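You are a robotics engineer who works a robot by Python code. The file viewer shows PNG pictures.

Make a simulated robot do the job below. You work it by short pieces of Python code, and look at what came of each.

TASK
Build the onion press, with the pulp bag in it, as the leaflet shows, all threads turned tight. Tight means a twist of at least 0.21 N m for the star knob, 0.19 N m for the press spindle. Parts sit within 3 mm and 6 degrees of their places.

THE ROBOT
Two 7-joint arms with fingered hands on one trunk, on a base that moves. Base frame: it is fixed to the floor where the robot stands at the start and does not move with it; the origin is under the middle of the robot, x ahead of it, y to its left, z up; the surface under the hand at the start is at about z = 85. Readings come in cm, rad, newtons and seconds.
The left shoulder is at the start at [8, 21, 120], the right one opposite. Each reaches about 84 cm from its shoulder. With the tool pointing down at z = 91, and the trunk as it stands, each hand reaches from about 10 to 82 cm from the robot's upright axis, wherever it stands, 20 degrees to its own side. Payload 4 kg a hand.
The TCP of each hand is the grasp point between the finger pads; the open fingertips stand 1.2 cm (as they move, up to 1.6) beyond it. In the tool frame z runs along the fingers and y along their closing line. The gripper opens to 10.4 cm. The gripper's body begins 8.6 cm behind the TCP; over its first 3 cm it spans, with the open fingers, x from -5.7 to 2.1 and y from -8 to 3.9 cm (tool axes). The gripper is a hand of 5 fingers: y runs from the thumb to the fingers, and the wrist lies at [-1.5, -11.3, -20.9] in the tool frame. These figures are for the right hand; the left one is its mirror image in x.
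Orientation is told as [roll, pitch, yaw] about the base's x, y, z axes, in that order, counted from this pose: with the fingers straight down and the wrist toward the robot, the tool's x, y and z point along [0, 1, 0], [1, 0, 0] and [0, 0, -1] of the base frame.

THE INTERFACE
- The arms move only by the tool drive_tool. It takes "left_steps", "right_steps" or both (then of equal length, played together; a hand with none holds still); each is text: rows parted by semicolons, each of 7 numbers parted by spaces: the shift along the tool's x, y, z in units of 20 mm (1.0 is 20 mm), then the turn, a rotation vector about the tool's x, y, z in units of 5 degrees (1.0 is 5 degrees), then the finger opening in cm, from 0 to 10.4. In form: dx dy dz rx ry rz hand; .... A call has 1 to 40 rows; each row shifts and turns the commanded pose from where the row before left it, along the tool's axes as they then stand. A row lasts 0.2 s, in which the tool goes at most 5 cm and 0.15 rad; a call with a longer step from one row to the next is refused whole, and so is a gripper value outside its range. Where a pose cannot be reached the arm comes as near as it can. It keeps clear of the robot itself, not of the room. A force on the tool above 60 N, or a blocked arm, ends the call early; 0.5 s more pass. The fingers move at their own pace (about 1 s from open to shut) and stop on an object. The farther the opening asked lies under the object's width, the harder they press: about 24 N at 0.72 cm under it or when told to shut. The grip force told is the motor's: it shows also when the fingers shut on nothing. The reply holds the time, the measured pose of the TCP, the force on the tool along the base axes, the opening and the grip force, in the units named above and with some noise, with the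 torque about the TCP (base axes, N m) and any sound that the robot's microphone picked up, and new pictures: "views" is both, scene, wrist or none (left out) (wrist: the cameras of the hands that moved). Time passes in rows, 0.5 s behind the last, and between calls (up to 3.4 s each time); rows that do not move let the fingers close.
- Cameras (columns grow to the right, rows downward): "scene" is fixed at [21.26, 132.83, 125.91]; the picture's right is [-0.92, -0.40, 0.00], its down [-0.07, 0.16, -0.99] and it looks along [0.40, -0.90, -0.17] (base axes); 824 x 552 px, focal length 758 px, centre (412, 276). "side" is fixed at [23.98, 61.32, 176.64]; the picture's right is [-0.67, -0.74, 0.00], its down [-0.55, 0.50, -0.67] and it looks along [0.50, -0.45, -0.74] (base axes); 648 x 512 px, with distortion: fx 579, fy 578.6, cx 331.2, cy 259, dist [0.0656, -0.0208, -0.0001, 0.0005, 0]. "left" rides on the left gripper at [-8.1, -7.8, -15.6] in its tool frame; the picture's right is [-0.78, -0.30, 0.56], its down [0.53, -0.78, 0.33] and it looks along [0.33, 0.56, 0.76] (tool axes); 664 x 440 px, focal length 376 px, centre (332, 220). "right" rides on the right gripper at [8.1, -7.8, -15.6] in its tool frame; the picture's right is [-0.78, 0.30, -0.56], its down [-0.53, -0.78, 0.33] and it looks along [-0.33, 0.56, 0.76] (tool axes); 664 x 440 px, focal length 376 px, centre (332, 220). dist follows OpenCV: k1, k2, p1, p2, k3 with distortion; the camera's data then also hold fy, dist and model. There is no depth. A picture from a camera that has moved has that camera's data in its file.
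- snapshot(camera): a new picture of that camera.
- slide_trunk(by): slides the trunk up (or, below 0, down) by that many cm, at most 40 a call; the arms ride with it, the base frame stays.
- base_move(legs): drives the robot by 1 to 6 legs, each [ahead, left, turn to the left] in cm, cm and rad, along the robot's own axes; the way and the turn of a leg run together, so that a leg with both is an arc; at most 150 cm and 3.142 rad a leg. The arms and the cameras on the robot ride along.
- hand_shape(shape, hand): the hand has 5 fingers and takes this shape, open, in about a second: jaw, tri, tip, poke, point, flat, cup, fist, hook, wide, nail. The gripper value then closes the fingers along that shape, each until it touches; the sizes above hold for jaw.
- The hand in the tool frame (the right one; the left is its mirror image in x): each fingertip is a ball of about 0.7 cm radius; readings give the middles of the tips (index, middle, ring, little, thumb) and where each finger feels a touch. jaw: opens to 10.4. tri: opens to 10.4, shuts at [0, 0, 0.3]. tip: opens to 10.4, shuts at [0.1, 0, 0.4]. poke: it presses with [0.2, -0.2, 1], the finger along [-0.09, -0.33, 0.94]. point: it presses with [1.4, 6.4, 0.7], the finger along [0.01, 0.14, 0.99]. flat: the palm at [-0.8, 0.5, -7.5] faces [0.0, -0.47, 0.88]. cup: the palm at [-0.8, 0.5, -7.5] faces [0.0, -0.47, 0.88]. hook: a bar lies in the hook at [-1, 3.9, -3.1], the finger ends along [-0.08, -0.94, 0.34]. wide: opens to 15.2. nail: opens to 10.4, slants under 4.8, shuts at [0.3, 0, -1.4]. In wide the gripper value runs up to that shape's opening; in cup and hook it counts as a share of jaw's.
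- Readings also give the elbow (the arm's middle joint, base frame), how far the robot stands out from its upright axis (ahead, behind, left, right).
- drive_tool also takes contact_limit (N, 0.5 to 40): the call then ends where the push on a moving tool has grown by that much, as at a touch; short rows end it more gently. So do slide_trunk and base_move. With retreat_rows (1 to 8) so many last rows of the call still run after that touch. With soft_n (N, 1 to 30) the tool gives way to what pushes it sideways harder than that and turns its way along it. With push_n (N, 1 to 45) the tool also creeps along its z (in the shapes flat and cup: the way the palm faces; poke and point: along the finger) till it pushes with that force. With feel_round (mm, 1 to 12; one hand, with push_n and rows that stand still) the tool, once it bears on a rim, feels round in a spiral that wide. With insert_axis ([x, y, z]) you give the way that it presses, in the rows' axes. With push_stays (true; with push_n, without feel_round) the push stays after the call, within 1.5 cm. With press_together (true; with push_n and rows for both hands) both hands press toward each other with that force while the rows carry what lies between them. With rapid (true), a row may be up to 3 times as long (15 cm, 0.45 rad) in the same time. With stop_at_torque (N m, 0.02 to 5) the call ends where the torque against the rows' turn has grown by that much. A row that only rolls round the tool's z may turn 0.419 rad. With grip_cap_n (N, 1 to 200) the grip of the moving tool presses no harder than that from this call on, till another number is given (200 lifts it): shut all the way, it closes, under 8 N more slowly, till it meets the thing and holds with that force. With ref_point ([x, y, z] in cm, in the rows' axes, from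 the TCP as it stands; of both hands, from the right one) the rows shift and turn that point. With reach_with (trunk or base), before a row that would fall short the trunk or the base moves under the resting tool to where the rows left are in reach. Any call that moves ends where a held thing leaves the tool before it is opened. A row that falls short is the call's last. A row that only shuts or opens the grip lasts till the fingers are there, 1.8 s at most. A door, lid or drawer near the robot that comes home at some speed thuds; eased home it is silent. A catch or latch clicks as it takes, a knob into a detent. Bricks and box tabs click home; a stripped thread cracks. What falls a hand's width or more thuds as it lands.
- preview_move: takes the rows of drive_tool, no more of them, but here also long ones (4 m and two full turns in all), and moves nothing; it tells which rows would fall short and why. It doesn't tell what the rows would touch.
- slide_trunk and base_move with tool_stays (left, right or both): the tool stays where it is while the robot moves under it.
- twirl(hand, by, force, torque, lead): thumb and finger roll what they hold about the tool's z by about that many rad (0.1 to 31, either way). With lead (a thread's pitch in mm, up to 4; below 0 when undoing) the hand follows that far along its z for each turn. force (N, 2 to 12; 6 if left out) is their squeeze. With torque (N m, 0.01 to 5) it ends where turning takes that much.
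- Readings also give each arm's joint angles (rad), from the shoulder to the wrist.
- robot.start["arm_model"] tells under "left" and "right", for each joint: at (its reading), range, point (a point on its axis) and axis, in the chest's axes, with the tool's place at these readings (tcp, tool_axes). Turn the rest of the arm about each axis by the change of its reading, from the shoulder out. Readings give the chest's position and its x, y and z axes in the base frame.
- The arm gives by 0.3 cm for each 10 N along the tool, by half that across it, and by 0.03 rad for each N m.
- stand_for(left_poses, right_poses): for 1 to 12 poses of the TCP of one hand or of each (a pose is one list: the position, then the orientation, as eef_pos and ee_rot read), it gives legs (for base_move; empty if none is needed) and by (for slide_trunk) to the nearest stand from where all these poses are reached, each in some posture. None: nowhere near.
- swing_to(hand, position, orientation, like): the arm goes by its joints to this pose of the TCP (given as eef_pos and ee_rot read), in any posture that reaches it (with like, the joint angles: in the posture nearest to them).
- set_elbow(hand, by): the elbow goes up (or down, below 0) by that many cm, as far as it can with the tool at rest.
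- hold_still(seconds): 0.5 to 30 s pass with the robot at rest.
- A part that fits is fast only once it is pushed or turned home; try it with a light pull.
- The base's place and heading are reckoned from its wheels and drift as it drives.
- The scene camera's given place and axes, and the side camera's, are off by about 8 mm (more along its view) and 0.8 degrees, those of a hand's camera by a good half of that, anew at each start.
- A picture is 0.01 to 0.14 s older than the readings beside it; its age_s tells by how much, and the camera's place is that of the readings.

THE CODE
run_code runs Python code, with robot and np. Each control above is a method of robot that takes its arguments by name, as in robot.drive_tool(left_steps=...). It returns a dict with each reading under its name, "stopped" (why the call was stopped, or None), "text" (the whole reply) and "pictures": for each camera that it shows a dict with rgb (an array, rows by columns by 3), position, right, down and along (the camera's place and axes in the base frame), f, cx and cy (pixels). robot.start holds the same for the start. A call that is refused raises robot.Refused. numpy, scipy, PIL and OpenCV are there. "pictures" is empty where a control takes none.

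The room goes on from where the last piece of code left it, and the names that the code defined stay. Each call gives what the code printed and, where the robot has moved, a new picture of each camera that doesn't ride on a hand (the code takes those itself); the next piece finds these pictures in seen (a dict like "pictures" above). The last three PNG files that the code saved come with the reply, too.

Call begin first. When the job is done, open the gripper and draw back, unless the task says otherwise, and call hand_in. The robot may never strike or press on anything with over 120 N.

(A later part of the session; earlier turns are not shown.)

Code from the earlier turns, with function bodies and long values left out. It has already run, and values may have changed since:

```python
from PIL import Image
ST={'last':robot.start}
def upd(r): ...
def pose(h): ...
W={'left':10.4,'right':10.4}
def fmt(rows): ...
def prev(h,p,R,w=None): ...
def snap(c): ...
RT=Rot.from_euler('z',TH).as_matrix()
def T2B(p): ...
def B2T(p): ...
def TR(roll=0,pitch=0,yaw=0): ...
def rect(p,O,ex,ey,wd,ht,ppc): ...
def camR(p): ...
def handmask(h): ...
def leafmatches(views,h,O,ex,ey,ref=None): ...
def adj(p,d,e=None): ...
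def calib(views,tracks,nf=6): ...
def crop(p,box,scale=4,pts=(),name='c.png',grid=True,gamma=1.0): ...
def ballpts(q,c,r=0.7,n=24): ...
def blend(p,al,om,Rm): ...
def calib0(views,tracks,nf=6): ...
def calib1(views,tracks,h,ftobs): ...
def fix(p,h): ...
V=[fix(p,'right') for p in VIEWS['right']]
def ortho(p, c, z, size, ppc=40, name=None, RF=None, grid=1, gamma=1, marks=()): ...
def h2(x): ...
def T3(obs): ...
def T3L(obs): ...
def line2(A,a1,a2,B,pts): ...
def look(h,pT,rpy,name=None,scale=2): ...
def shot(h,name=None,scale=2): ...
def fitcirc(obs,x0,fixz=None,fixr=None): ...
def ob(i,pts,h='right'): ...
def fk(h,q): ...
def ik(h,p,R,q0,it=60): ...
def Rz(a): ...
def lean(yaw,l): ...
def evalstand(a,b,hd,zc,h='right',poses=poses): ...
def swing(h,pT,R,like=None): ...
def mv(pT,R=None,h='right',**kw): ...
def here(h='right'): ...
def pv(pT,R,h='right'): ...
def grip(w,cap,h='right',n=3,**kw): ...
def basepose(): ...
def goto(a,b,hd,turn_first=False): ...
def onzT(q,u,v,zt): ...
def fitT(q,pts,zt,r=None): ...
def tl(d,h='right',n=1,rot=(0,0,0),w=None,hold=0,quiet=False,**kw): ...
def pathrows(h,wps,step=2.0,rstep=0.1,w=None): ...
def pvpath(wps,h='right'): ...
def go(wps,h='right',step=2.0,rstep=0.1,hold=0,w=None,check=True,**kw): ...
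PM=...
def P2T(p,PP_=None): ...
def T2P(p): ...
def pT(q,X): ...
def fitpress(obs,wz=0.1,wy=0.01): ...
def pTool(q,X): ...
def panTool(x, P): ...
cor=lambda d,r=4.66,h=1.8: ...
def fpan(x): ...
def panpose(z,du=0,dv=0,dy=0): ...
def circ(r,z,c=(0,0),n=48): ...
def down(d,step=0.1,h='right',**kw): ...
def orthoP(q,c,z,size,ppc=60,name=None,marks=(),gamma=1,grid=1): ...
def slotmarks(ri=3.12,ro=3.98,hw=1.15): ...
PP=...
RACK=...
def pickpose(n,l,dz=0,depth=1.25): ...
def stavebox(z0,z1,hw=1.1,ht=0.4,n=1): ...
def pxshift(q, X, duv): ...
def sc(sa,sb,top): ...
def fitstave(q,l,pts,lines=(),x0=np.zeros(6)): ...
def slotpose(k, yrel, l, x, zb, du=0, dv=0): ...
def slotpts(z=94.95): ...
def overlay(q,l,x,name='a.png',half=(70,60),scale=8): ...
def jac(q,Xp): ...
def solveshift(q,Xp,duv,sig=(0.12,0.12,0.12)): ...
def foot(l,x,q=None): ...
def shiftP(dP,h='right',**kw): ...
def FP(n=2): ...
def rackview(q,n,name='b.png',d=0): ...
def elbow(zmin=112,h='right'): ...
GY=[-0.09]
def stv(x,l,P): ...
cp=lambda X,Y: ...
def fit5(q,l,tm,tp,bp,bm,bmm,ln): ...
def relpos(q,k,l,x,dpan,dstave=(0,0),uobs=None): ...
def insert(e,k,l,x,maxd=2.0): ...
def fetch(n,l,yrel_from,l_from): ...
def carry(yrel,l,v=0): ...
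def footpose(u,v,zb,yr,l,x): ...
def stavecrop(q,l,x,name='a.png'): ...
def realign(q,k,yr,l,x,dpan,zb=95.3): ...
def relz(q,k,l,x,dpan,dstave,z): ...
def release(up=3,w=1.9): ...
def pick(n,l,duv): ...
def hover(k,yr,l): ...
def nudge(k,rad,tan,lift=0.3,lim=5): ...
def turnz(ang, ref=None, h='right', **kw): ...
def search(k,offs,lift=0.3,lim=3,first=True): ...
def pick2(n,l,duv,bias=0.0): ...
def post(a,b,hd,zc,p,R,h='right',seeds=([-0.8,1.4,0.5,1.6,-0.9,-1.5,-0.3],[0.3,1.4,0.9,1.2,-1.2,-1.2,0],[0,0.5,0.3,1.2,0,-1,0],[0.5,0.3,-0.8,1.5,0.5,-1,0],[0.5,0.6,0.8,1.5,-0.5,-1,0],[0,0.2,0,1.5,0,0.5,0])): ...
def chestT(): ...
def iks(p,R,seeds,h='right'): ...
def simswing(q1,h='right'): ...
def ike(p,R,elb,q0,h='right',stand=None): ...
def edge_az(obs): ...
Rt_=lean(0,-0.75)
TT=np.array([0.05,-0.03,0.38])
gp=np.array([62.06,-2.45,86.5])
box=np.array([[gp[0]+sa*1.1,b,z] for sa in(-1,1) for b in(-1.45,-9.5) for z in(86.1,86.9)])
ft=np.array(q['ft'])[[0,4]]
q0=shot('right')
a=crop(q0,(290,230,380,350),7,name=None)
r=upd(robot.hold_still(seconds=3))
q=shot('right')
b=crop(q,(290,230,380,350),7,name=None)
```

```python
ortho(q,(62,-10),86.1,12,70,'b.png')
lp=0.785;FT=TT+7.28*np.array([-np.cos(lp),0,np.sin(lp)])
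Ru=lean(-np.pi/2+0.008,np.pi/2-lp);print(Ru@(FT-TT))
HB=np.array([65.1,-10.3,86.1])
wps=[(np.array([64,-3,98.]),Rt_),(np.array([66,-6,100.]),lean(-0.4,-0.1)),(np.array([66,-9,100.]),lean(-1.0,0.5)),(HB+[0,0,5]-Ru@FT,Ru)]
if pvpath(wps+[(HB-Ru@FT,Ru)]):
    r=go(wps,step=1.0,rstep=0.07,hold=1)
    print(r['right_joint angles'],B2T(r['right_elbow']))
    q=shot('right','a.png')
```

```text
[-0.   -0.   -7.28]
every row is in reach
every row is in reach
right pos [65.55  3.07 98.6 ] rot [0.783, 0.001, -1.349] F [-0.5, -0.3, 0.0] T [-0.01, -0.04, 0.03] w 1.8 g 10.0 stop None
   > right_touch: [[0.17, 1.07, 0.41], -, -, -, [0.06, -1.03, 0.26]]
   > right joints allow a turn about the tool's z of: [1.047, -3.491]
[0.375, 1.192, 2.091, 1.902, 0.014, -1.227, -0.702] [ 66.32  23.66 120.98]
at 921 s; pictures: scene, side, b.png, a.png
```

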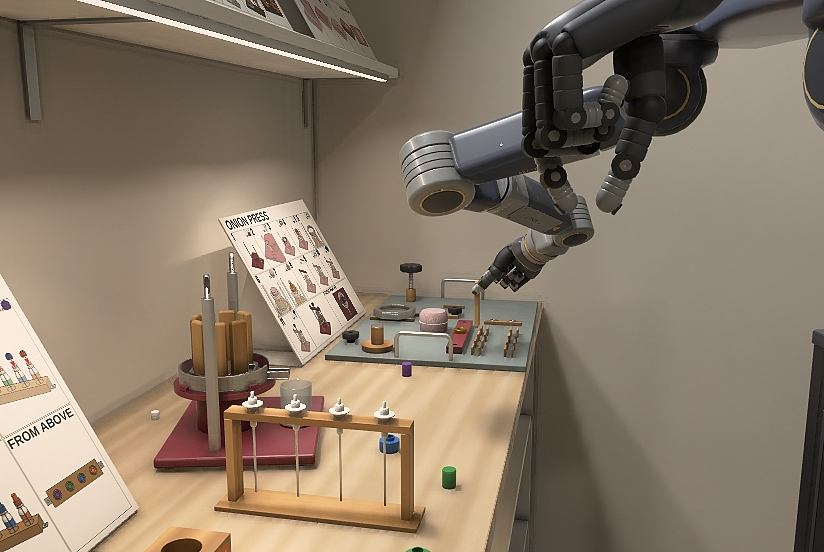

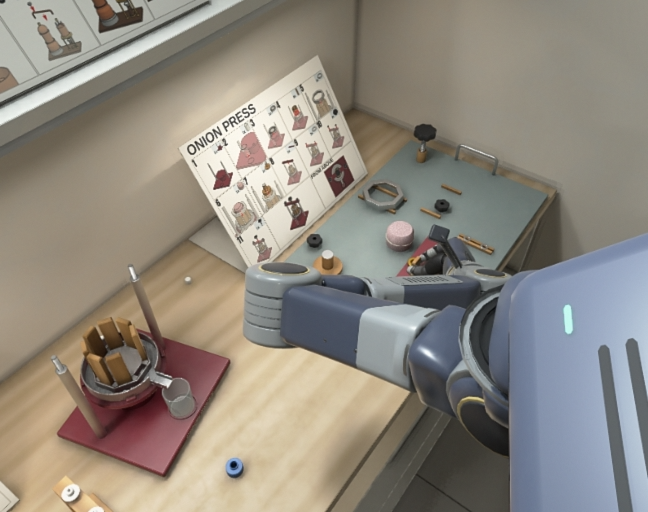

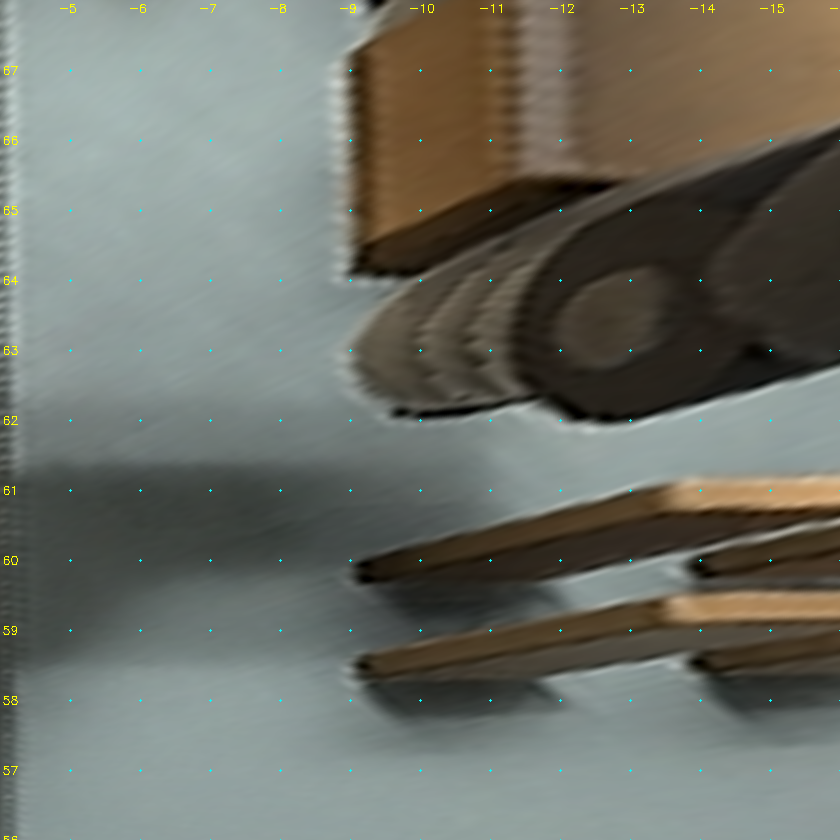

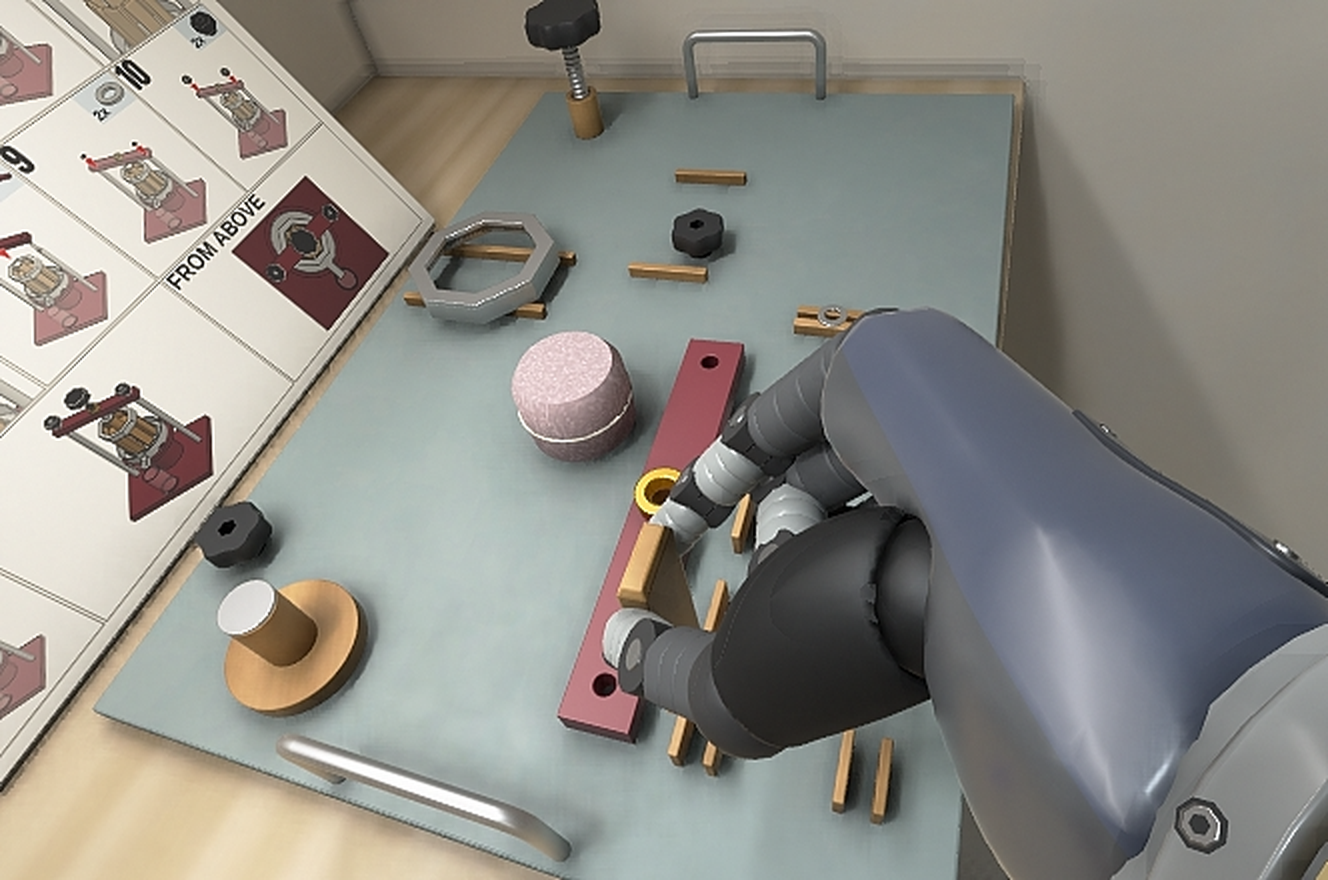

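```python
HB=np.array([65.15,-10.35,86.1])
r=go([(HB+[0,0,2.6]-Ru@FT,Ru)],step=0.4,hold=1,contact_limit=2.5)
q=shot('right');ortho(q,(62,-10),88.0,12,70,'b.png')
acc=np.mean([snap('scene')['rgb'].astype(float) for i in range(6)],axis=0).astype(np.uint8)
crop({'rgb':acc},(455,290,525,365),12,name='a.png',gamma=0.8)
```

```text
every row is in reach
right pos [65.68  3.12 96.29] rot [0.782, 0.002, -1.358] F [-0.1, 0.3, -1.1] T [-0.02, 0.01, 0.0] w 1.8 g 9.9 stop None
   > right_touch: [[0.11, 1.11, 0.4], -, -, -, [0.08, -1.05, 0.33]]
   > right joints allow a turn about the tool's z of: [1.047, -3.491]
at 923 s; pictures: scene, side, b.png, a.png
```

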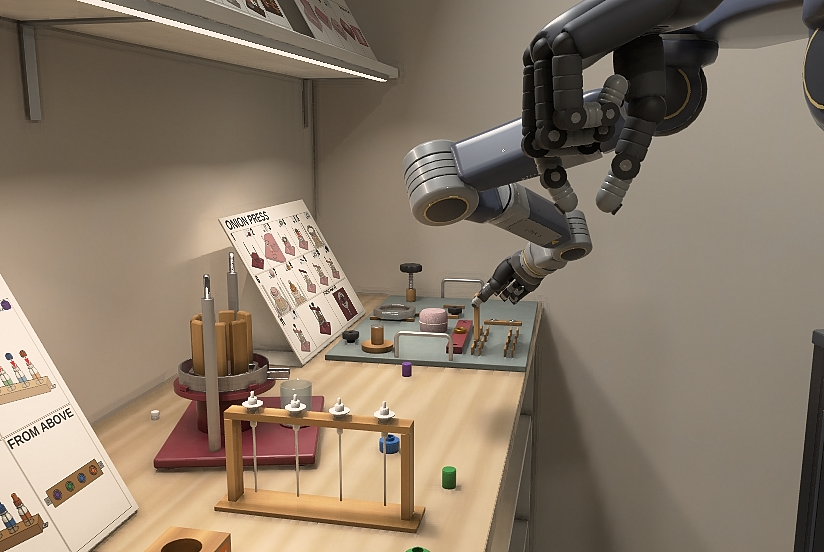

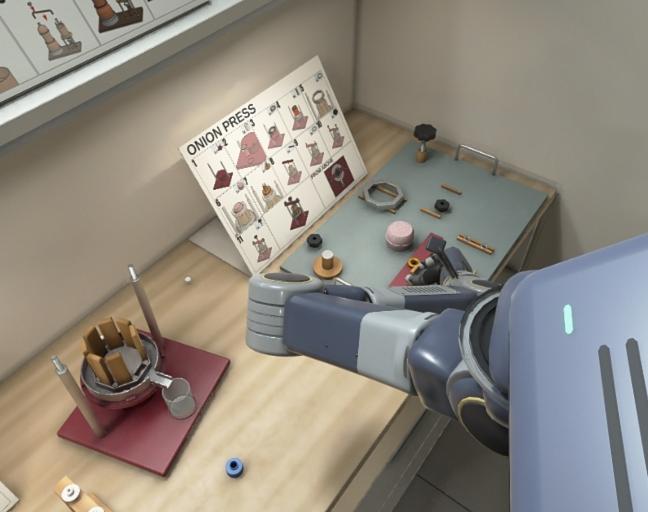

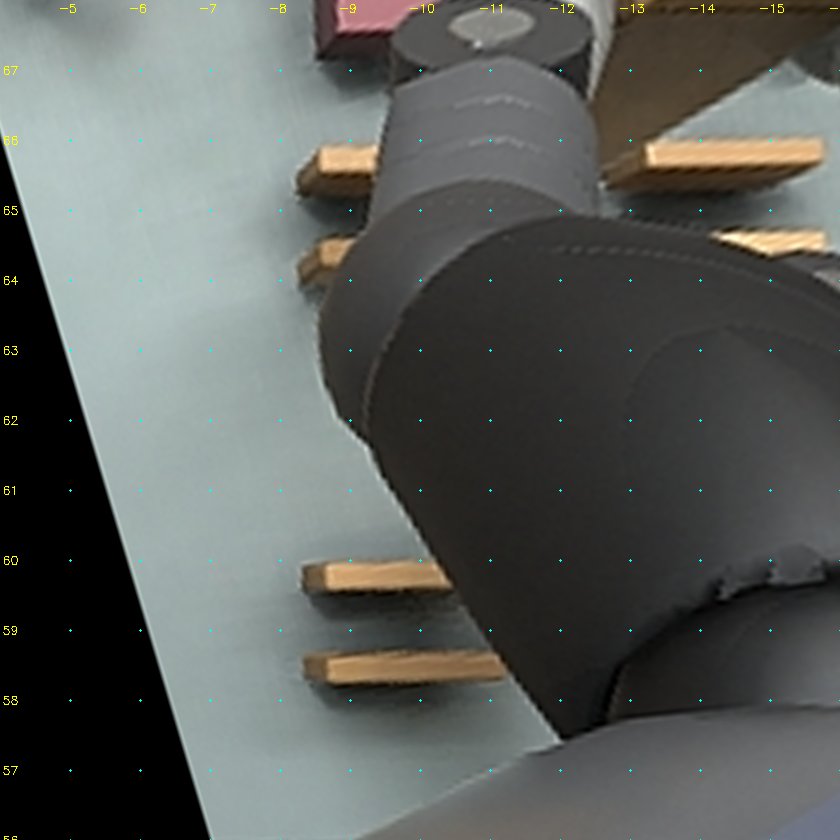

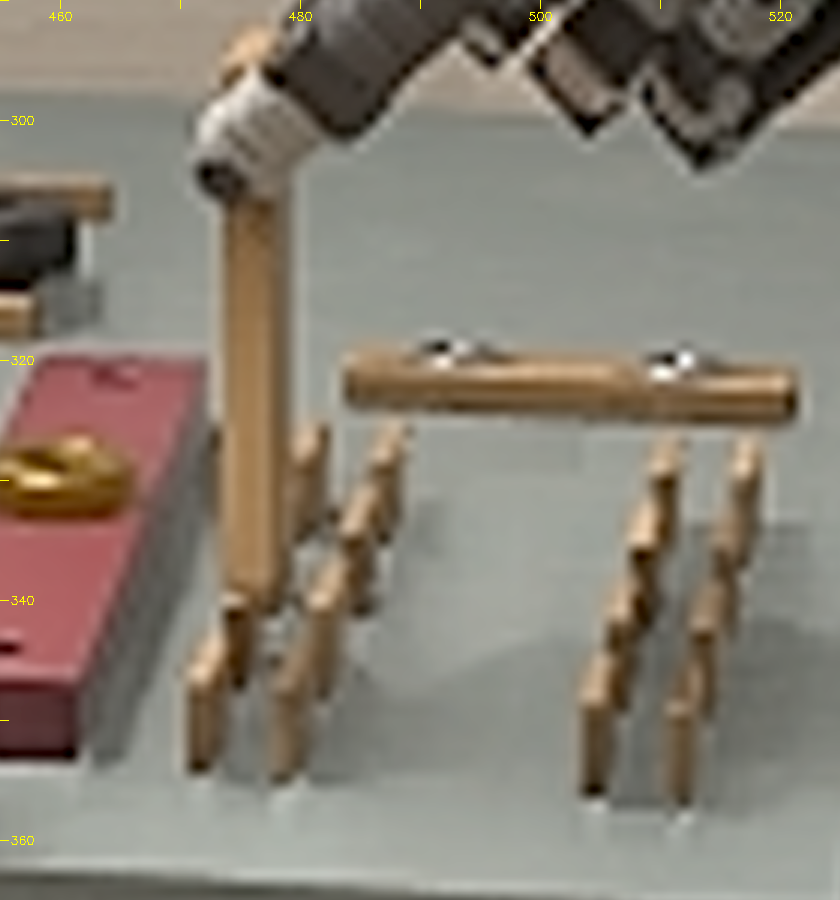

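```python
p,R=pose('right');tl(R.T@RT@np.array([0.03,0.1,0]),quiet=True)
r=down(3.0,contact_limit=2.0);print(here()[0]+here()[1]@FT)
acc=np.mean([snap('scene')['rgb'].astype(float) for i in range(4)],axis=0).astype(np.uint8)
crop({'rgb':acc},(455,290,525,365),12,name='a.png',gamma=0.8)
```

```text
right pos [65.65  3.22 93.64] rot [0.782, 0.002, -1.358] F [-0.4, 0.0, 1.0] T [0.03, 0.0, 0.01] w 1.83 g 10.0 stop stopped in row 30 (right hand): the force on the tool changed by as much as was asked; the commanded pose now lies on the row's line, as far along as the tool got
   > right_touch: [[0.02, 0.96, 0.41], -, -, -, [0.14, -1.17, 0.33]]
   > right joints allow a turn about the tool's z of: [1.047, -3.316]
   > stopped in row 30 (right hand): the force on the tool changed by as much as was asked; the commanded pose now lies on the row's line, as far along as the tool got
[ 65.2  -10.23  86.13]
at 930 s; pictures: scene, side, a.png
```

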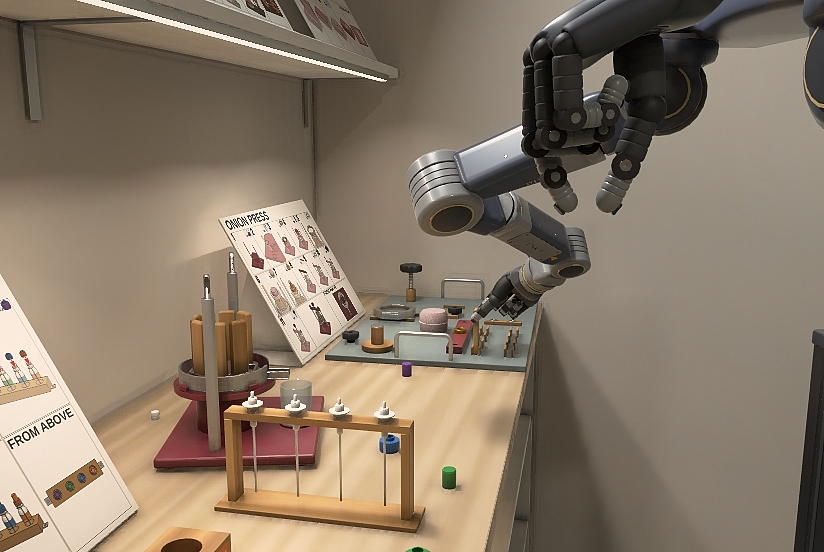

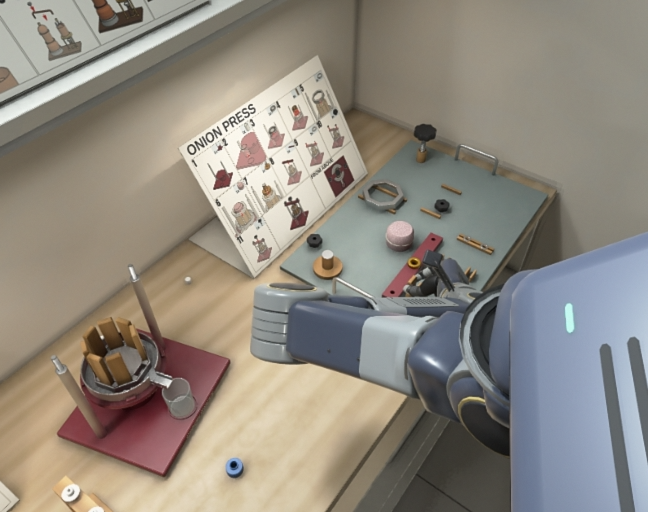

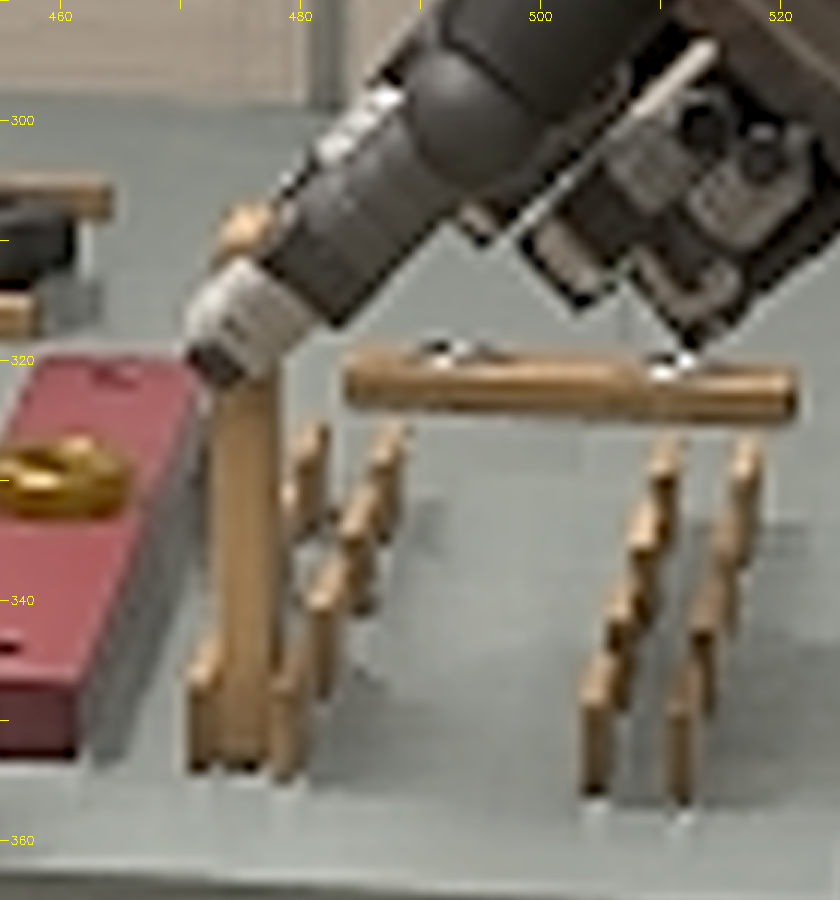

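```python
r=tl([0,0,0],w=3.6,hold=3,quiet=True)
r=tl([0,0,-5],n=6,quiet=True)
r=go([([65,-4,104],lean(-0.8,0.3)),([68,4,108],lean(0,-0.15))],quiet=True)
r=upd(robot.hand_shape(shape='tri',hand='right'));W['right']=r['right_width']
r=go([([76,16,109],lean(0.2,-0.15)),(P2T([-10,-6,109]),lean(PP[2],-0.15))],w=2.6,hold=1);elbow(112)
qa=shot('right');crop(qa,(0,0,664,440),2,pT(qa,P2T(np.array(list(PM.values())))),name='a.png')
r=go([(P2T([-12,0,109]),lean(PP[2]-0.7,-0.15))],hold=1);elbow(112)
qb=shot('right');crop(qb,(0,0,664,440),2,pT(qb,P2T(np.array(list(PM.values())))),name='b.png')
```

```text
every row is in reach
every row is in reach
right pos [ 78.95  42.31 108.9 ] rot [-0.152, 0.003, 0.48] F [0.0, 0.2, 0.4] T [-0.02, -0.03, 0.01] w 2.74 g 0.1 stop None
   > right joints allow a turn about the tool's z of: [2.967, -2.618]
joints [-0.382, 0.969, 1.0, 1.709, -0.522, -1.595, -0.862] elbow [ 55.65  40.46 113.27]
every row is in reach
right pos [ 74.43  46.82 108.98] rot [-0.143, -0.001, -0.218] F [-0.3, 0.5, -0.3] T [-0.02, -0.02, 0.06] w 2.74 g 0.0 stop None
   > right joints allow a turn about the tool's z of: [2.094, -3.316]
joints [-0.702, 0.941, 0.942, 1.696, -1.096, -1.513, 0.045] elbow [ 49.56  44.55 112.74]
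at 945 s; pictures: scene, side, a.png, b.png
```

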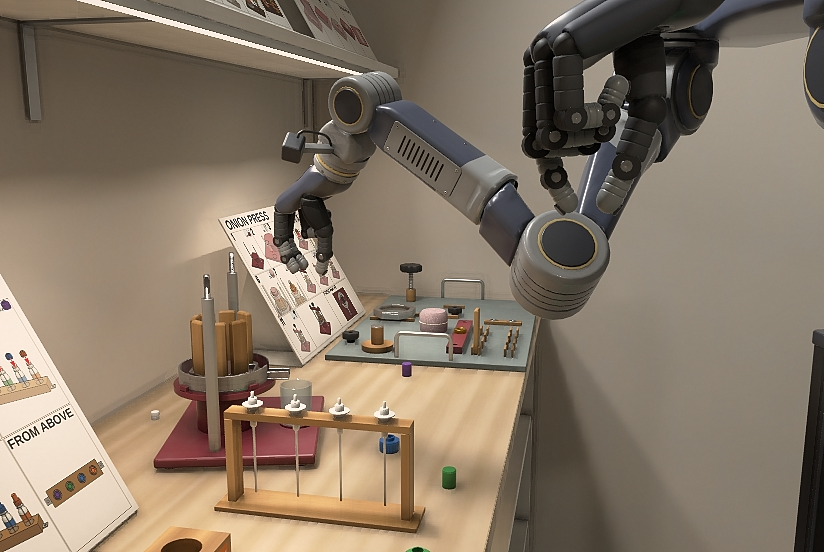

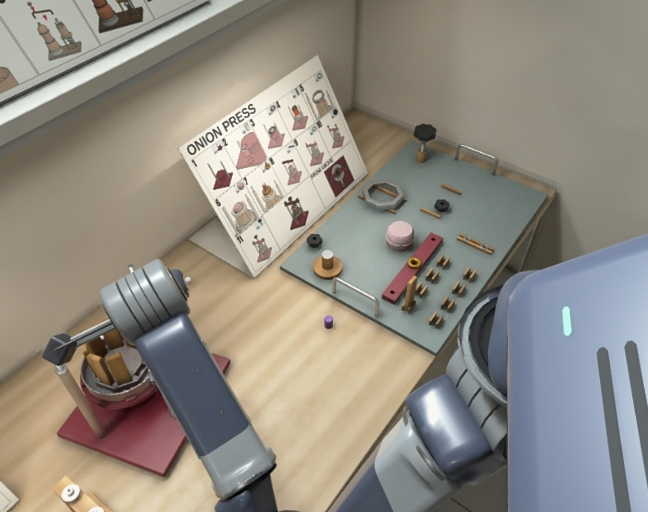

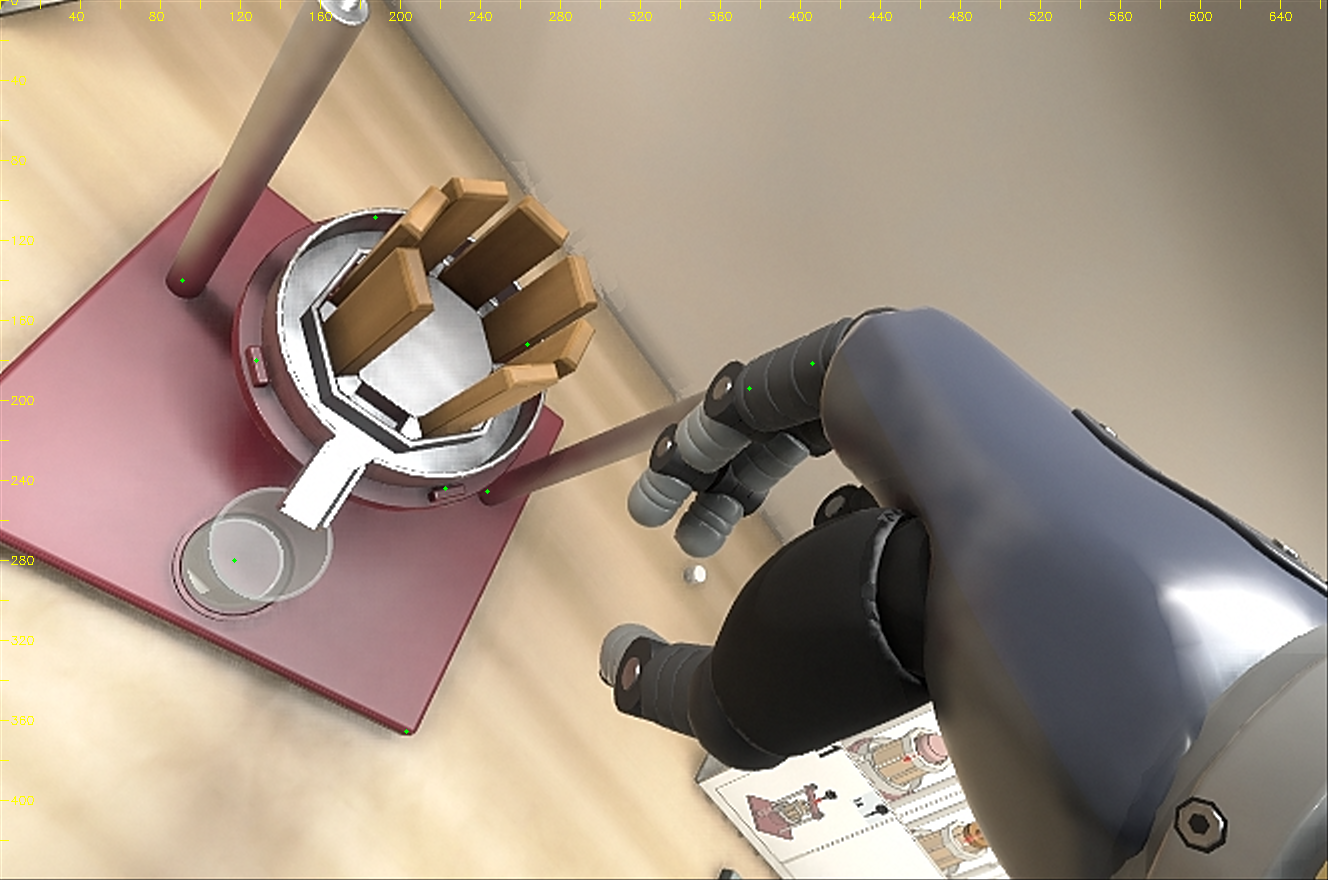

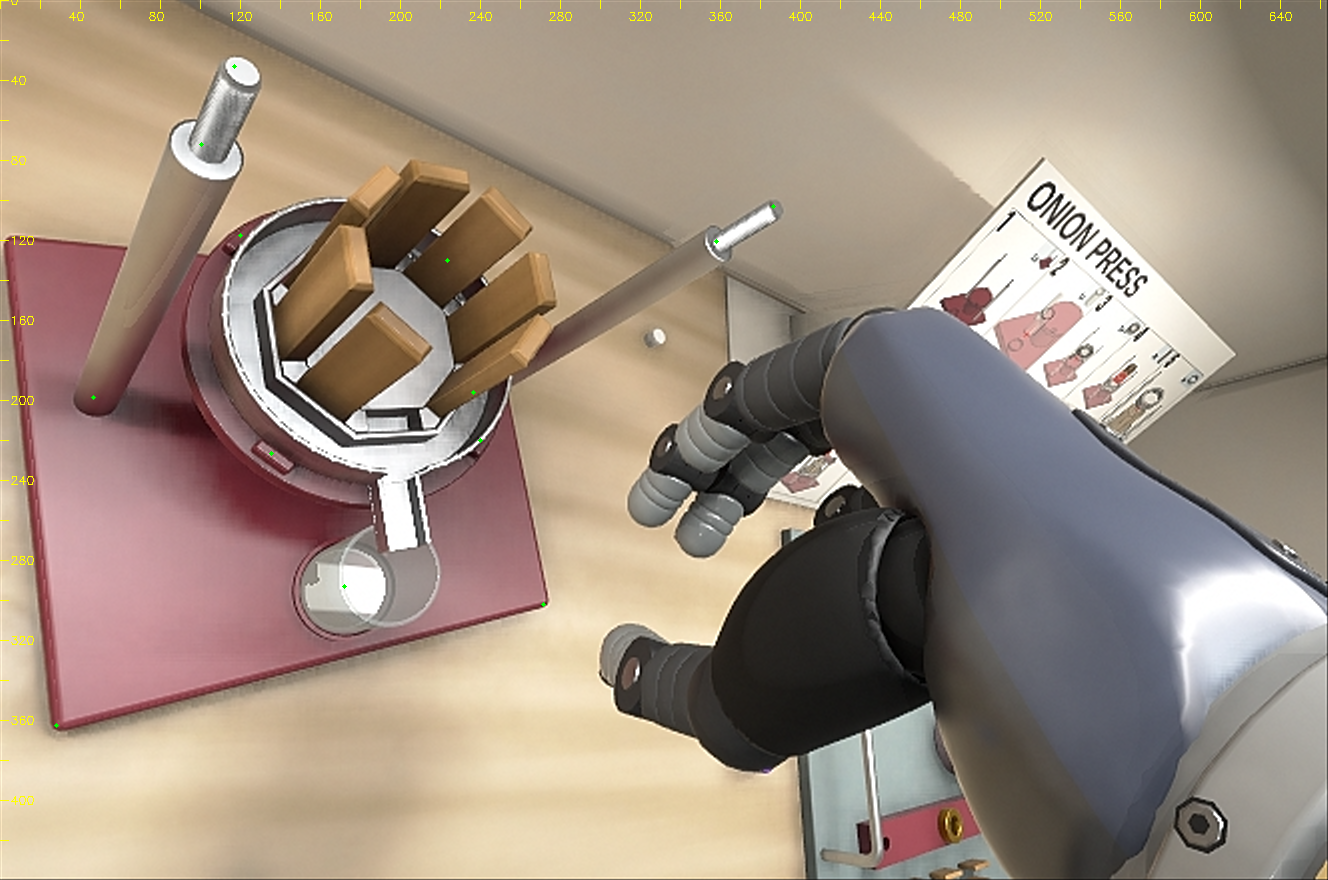

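```python
PPold=PP.copy()
x=fitpress([(qa,'lugFL',(258,366)),(qa,'lugFR',(449,493)),(qa,'cFR',(410,735)),(qb,'topL',(240,71)),(qb,'shL',(206,150)),(qb,'topR',(776,208)),(qb,'shR',(718,244)),(qb,'lugFL',(274,458)),(qb,'cFL',(60,730)),(qb,'cFR',(547,606))])
PP[:]=x
RACK['b1']=np.array([65.15,-10.2,94.5]);n='b1';l=-0.15
q=fetch(n,l,-0.3,l)
```

```text
[93.891, 33.642, 0.279, -0.005] [-0.8 -0.8 -1.  -0.6 -1.  -0.5  0.   0.9  0.2 -0.1  0.6 -0.   0.8 -0.3  0.7 -0.8  0.5 -0.3 -0.5 -0.4]
every row is in reach
right pos [66.14  3.19 96.86] rot [-0.154, 0.003, 0.21] F [-0.6, -0.1, -0.4] T [-0.02, 0.0, 0.0] w 2.74 g 0.0 stop None
   > right joints allow a turn about the tool's z of: [1.571, -1.571]
joints [0.569, 0.836, 1.354, 1.616, -0.168, -1.696, -1.67] elbow [ 59.6   20.03 110.76]
origin 189 225
at 952 s; pictures: scene, side, b.png
```

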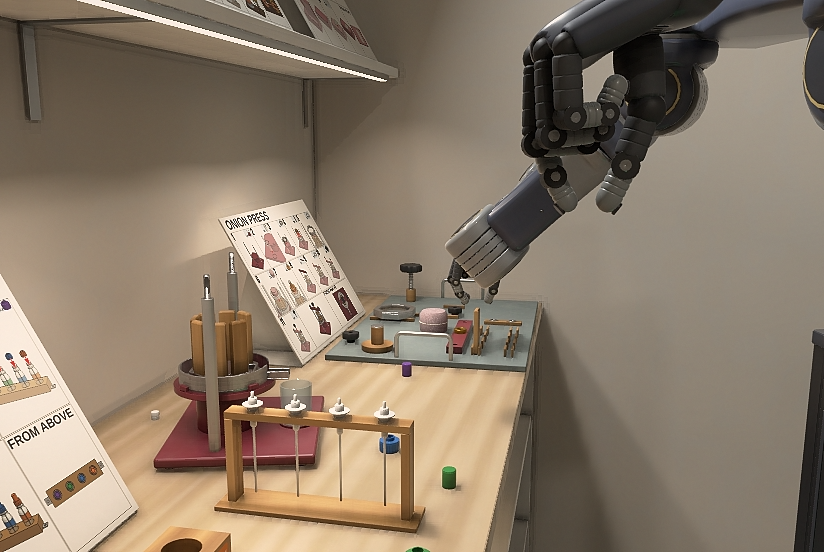

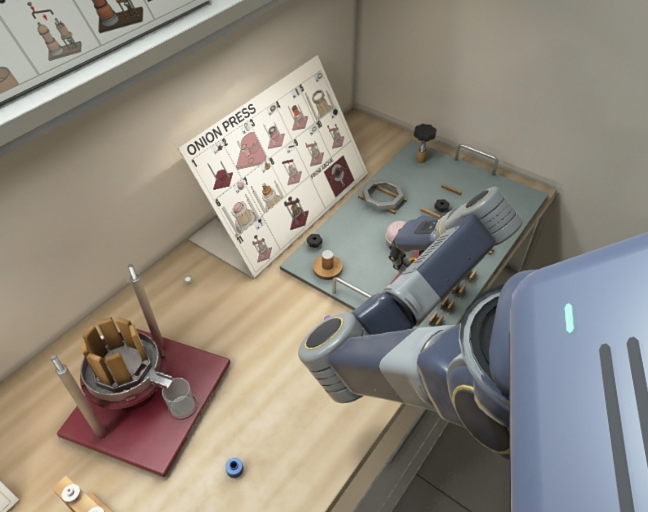

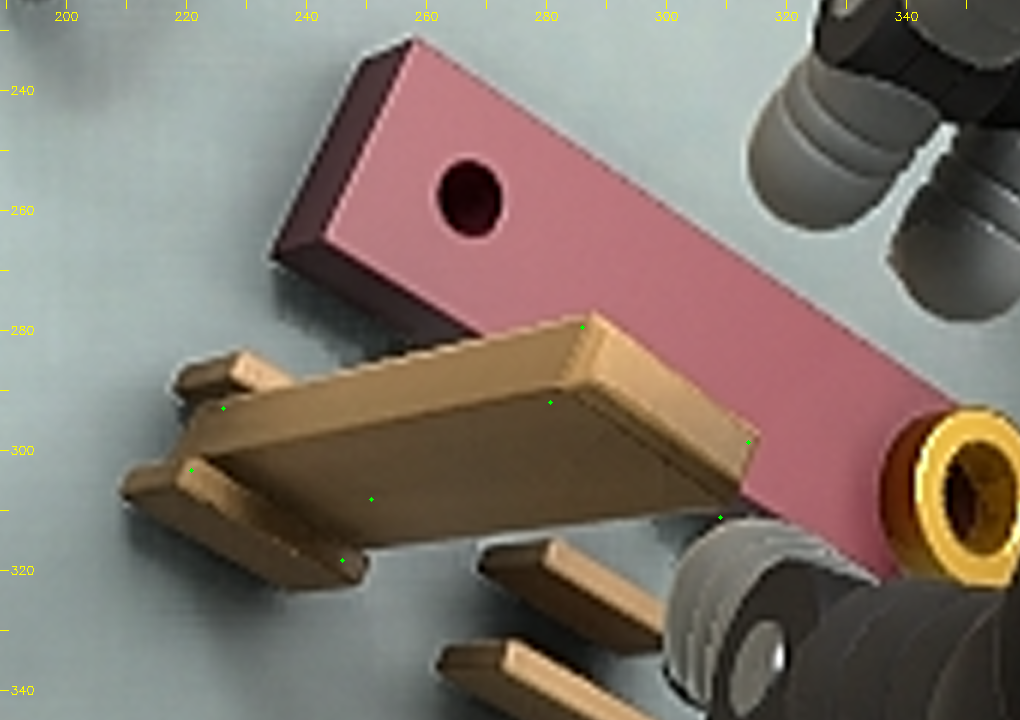

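```python
d=pxshift(V[-1],RACK[n],(1.2,-2.2));p,R=pickpose(n,l)
r=go([(p+d+[0,-0.06,0],R)],step=0.4,contact_limit=3,hold=1,quiet=True,check=False)
GY[0]=-0.03
q=shot('right');stavecrop(q,l,np.zeros(6),'a.png')
```

```text
at 955 s; pictures: scene, side, a.png
```

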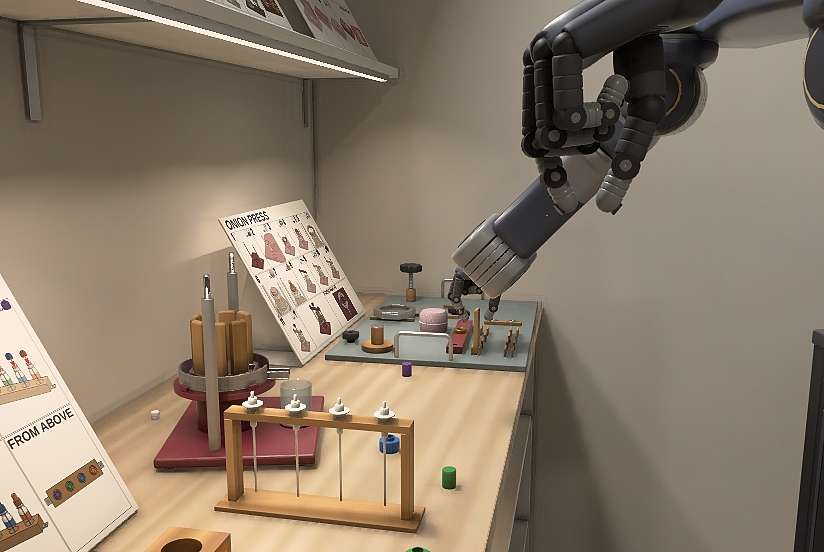

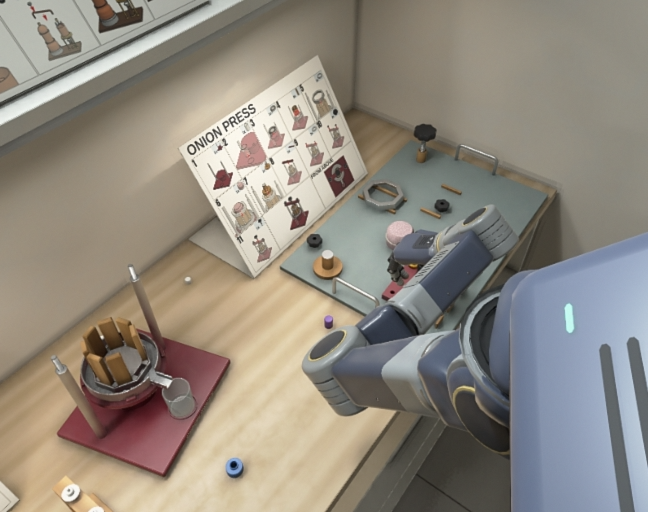

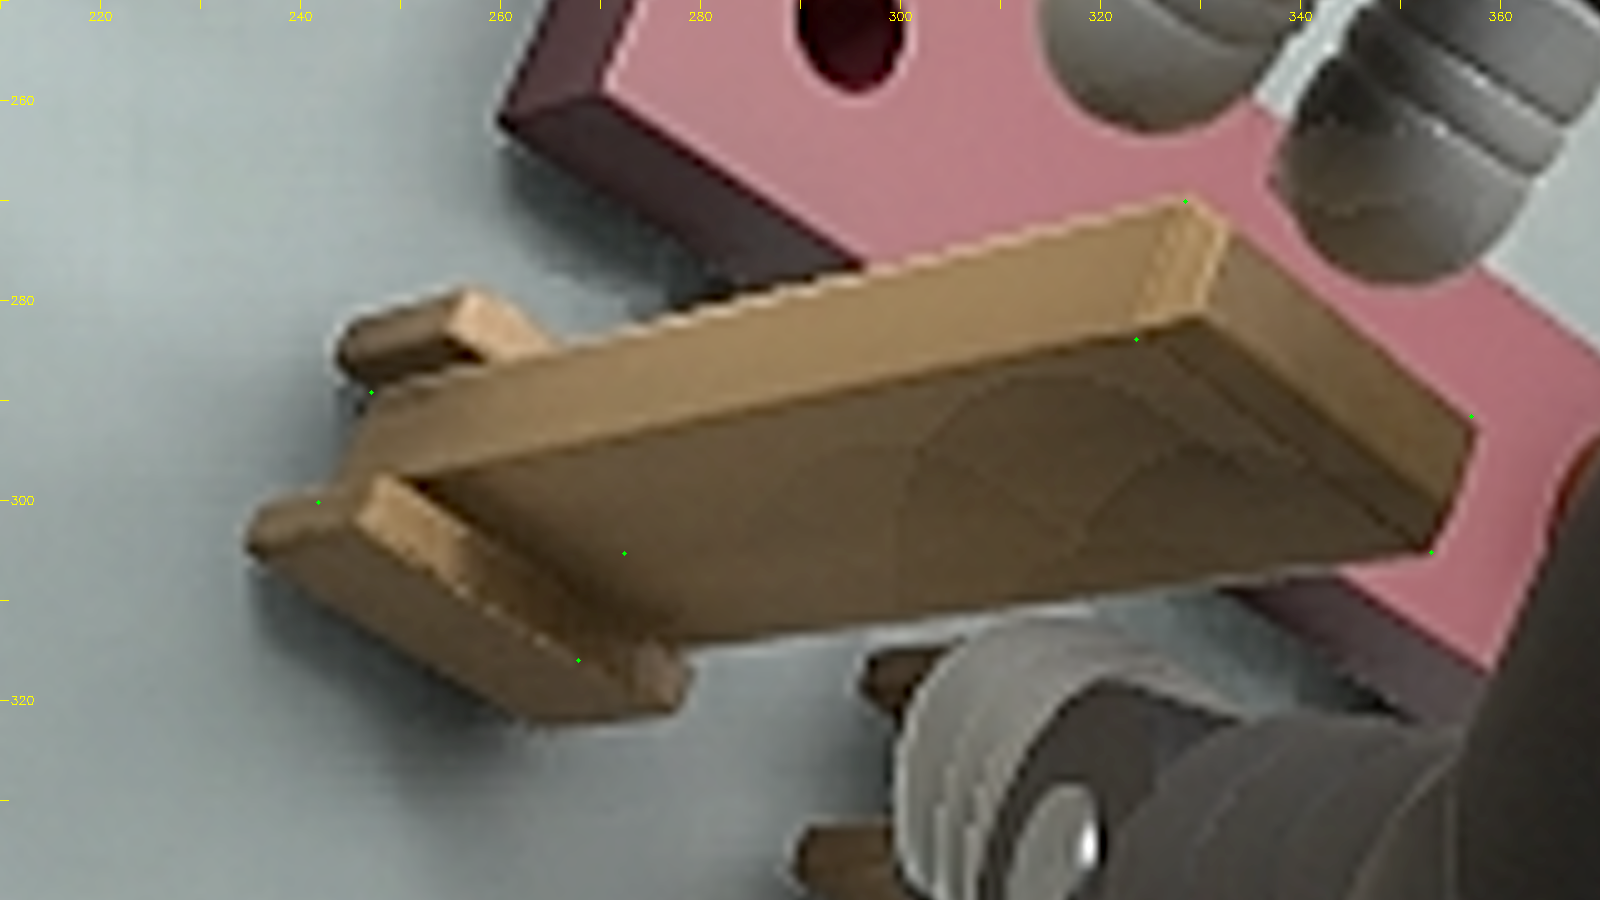

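```python
p,R=pose('right');tl(R.T@RT@np.array([0,-0.09,0]),quiet=True)
r=grip(0,8,quiet=True);print(r['right_touch'])
r=grip(0,13,quiet=True);print(r['right_touch'])
r=down(-2.0,step=0.4,quiet=True);print(r['right_touch'])
ims=[]
for i in range(3):
    r=upd(robot.hold_still(seconds=2));print(r['right_touch']);q=shot('right');ims.append(crop(q,(230,260,370,335),6,name=None))
Image.fromarray(np.vstack(ims)).save('a.png')
```

```text
[[0.89, 0.31, 0.37], [-0.78, 0.33, 0.36], None, None, [0.01, -0.53, 0.24]]
[[0.96, 0.32, 0.37], [-0.81, 0.33, 0.38], None, None, [-0.08, -0.56, 0.33]]
[[0.87, 0.27, 0.39], [-0.75, 0.37, 0.38], None, None, [0.05, -0.51, 0.28]]
[[0.89, 0.3, 0.32], [-0.74, 0.32, 0.42], None, None, [-0.02, -0.54, 0.34]]
[[0.92, 0.31, 0.37], [-0.9, 0.23, 0.44], None, None, [0.04, -0.52, 0.32]]
[[0.87, 0.33, 0.42], [-0.9, 0.2, 0.38], None, None, [-0.01, -0.43, 0.29]]
at 968 s; pictures: scene, side, a.png
```

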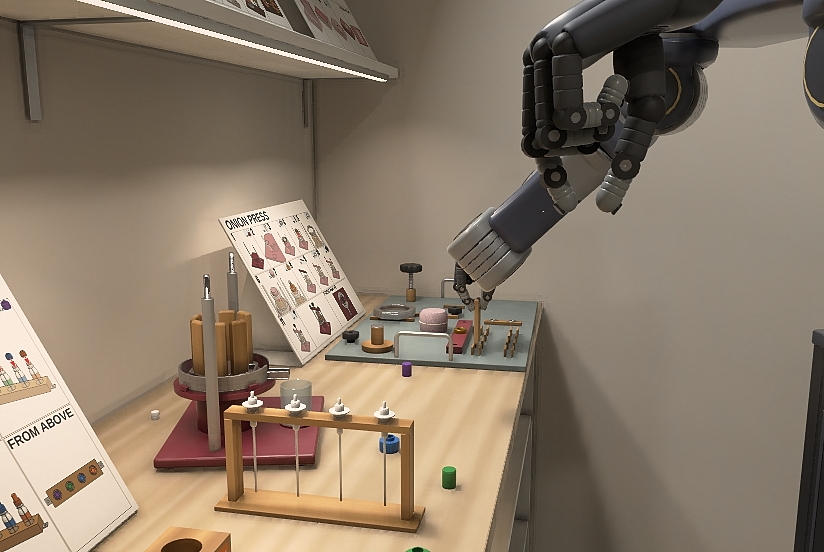

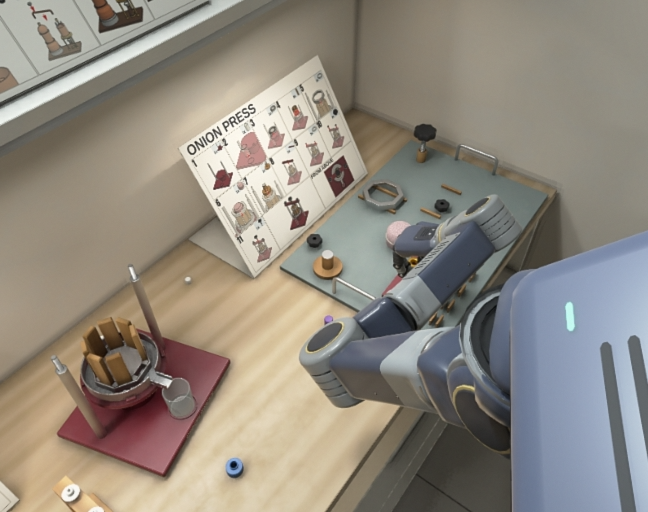

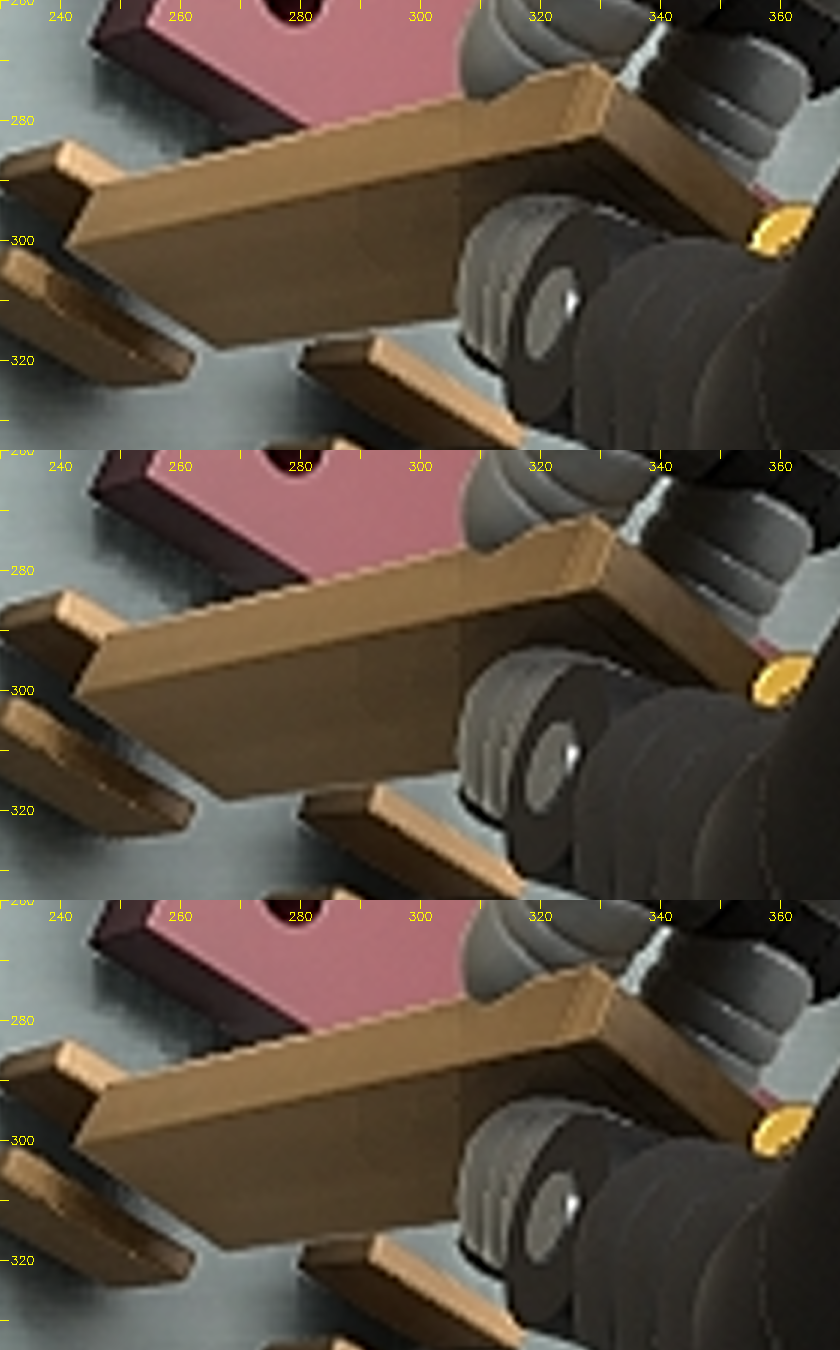

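```python
r=down(-9,step=1.0,quiet=True); elbow(112); k,yr=4,0.0
z6=np.zeros(6);GY[0]=-0.1
go([([68,0,108],lean(0.05,l)),([76,16,109],lean(0.2,l)),footpose(-12,0,100,yr,l,z6)],step=1.5,quiet=True);elbow(114)
q0=shot('right');stavecrop(q0,l,z6,'c.png');print(ST['last']['right_touch'])
r=go([footpose(-8,0,99,yr,l,z6),footpose(-5.0,0,96.4,yr,l,z6),footpose(-4.0,0,96.0,yr,l,z6)],step=0.6,contact_limit=3,hold=1)
q=shot('right');stavecrop(q,l,z6);overlay(q,l,z6,'b.png',half=(70,70),scale=7)
```

```text
joints [0.632, 0.97, 1.218, 1.71, -0.271, -1.895, -1.625] elbow [ 61.74  17.31 113.86]
every row is in reach
joints [-0.66, 0.974, 1.161, 1.834, -0.625, -1.52, -0.843] elbow [ 50.8   44.92 113.73]
[[0.91, 0.42, 0.39], [-0.93, 0.2, 0.41], None, None, [0.01, -0.55, 0.34]]
every row is in reach
right pos [ 81.68  50.32 103.39] rot [-0.157, 0.004, 0.486] F [0.1, 1.0, -0.6] T [0.01, 0.01, -0.01] w 0.32 g 12.8 stop None
   > right_touch: [[0.9, 0.29, 0.42], [-0.92, 0.21, 0.45], -, -, [-0.03, -0.43, 0.27]]
   > right joints allow a turn about the tool's z of: [2.269, -1.92]
origin 185 234
at 984 s; pictures: scene, side, c.png, a.png, b.png
```

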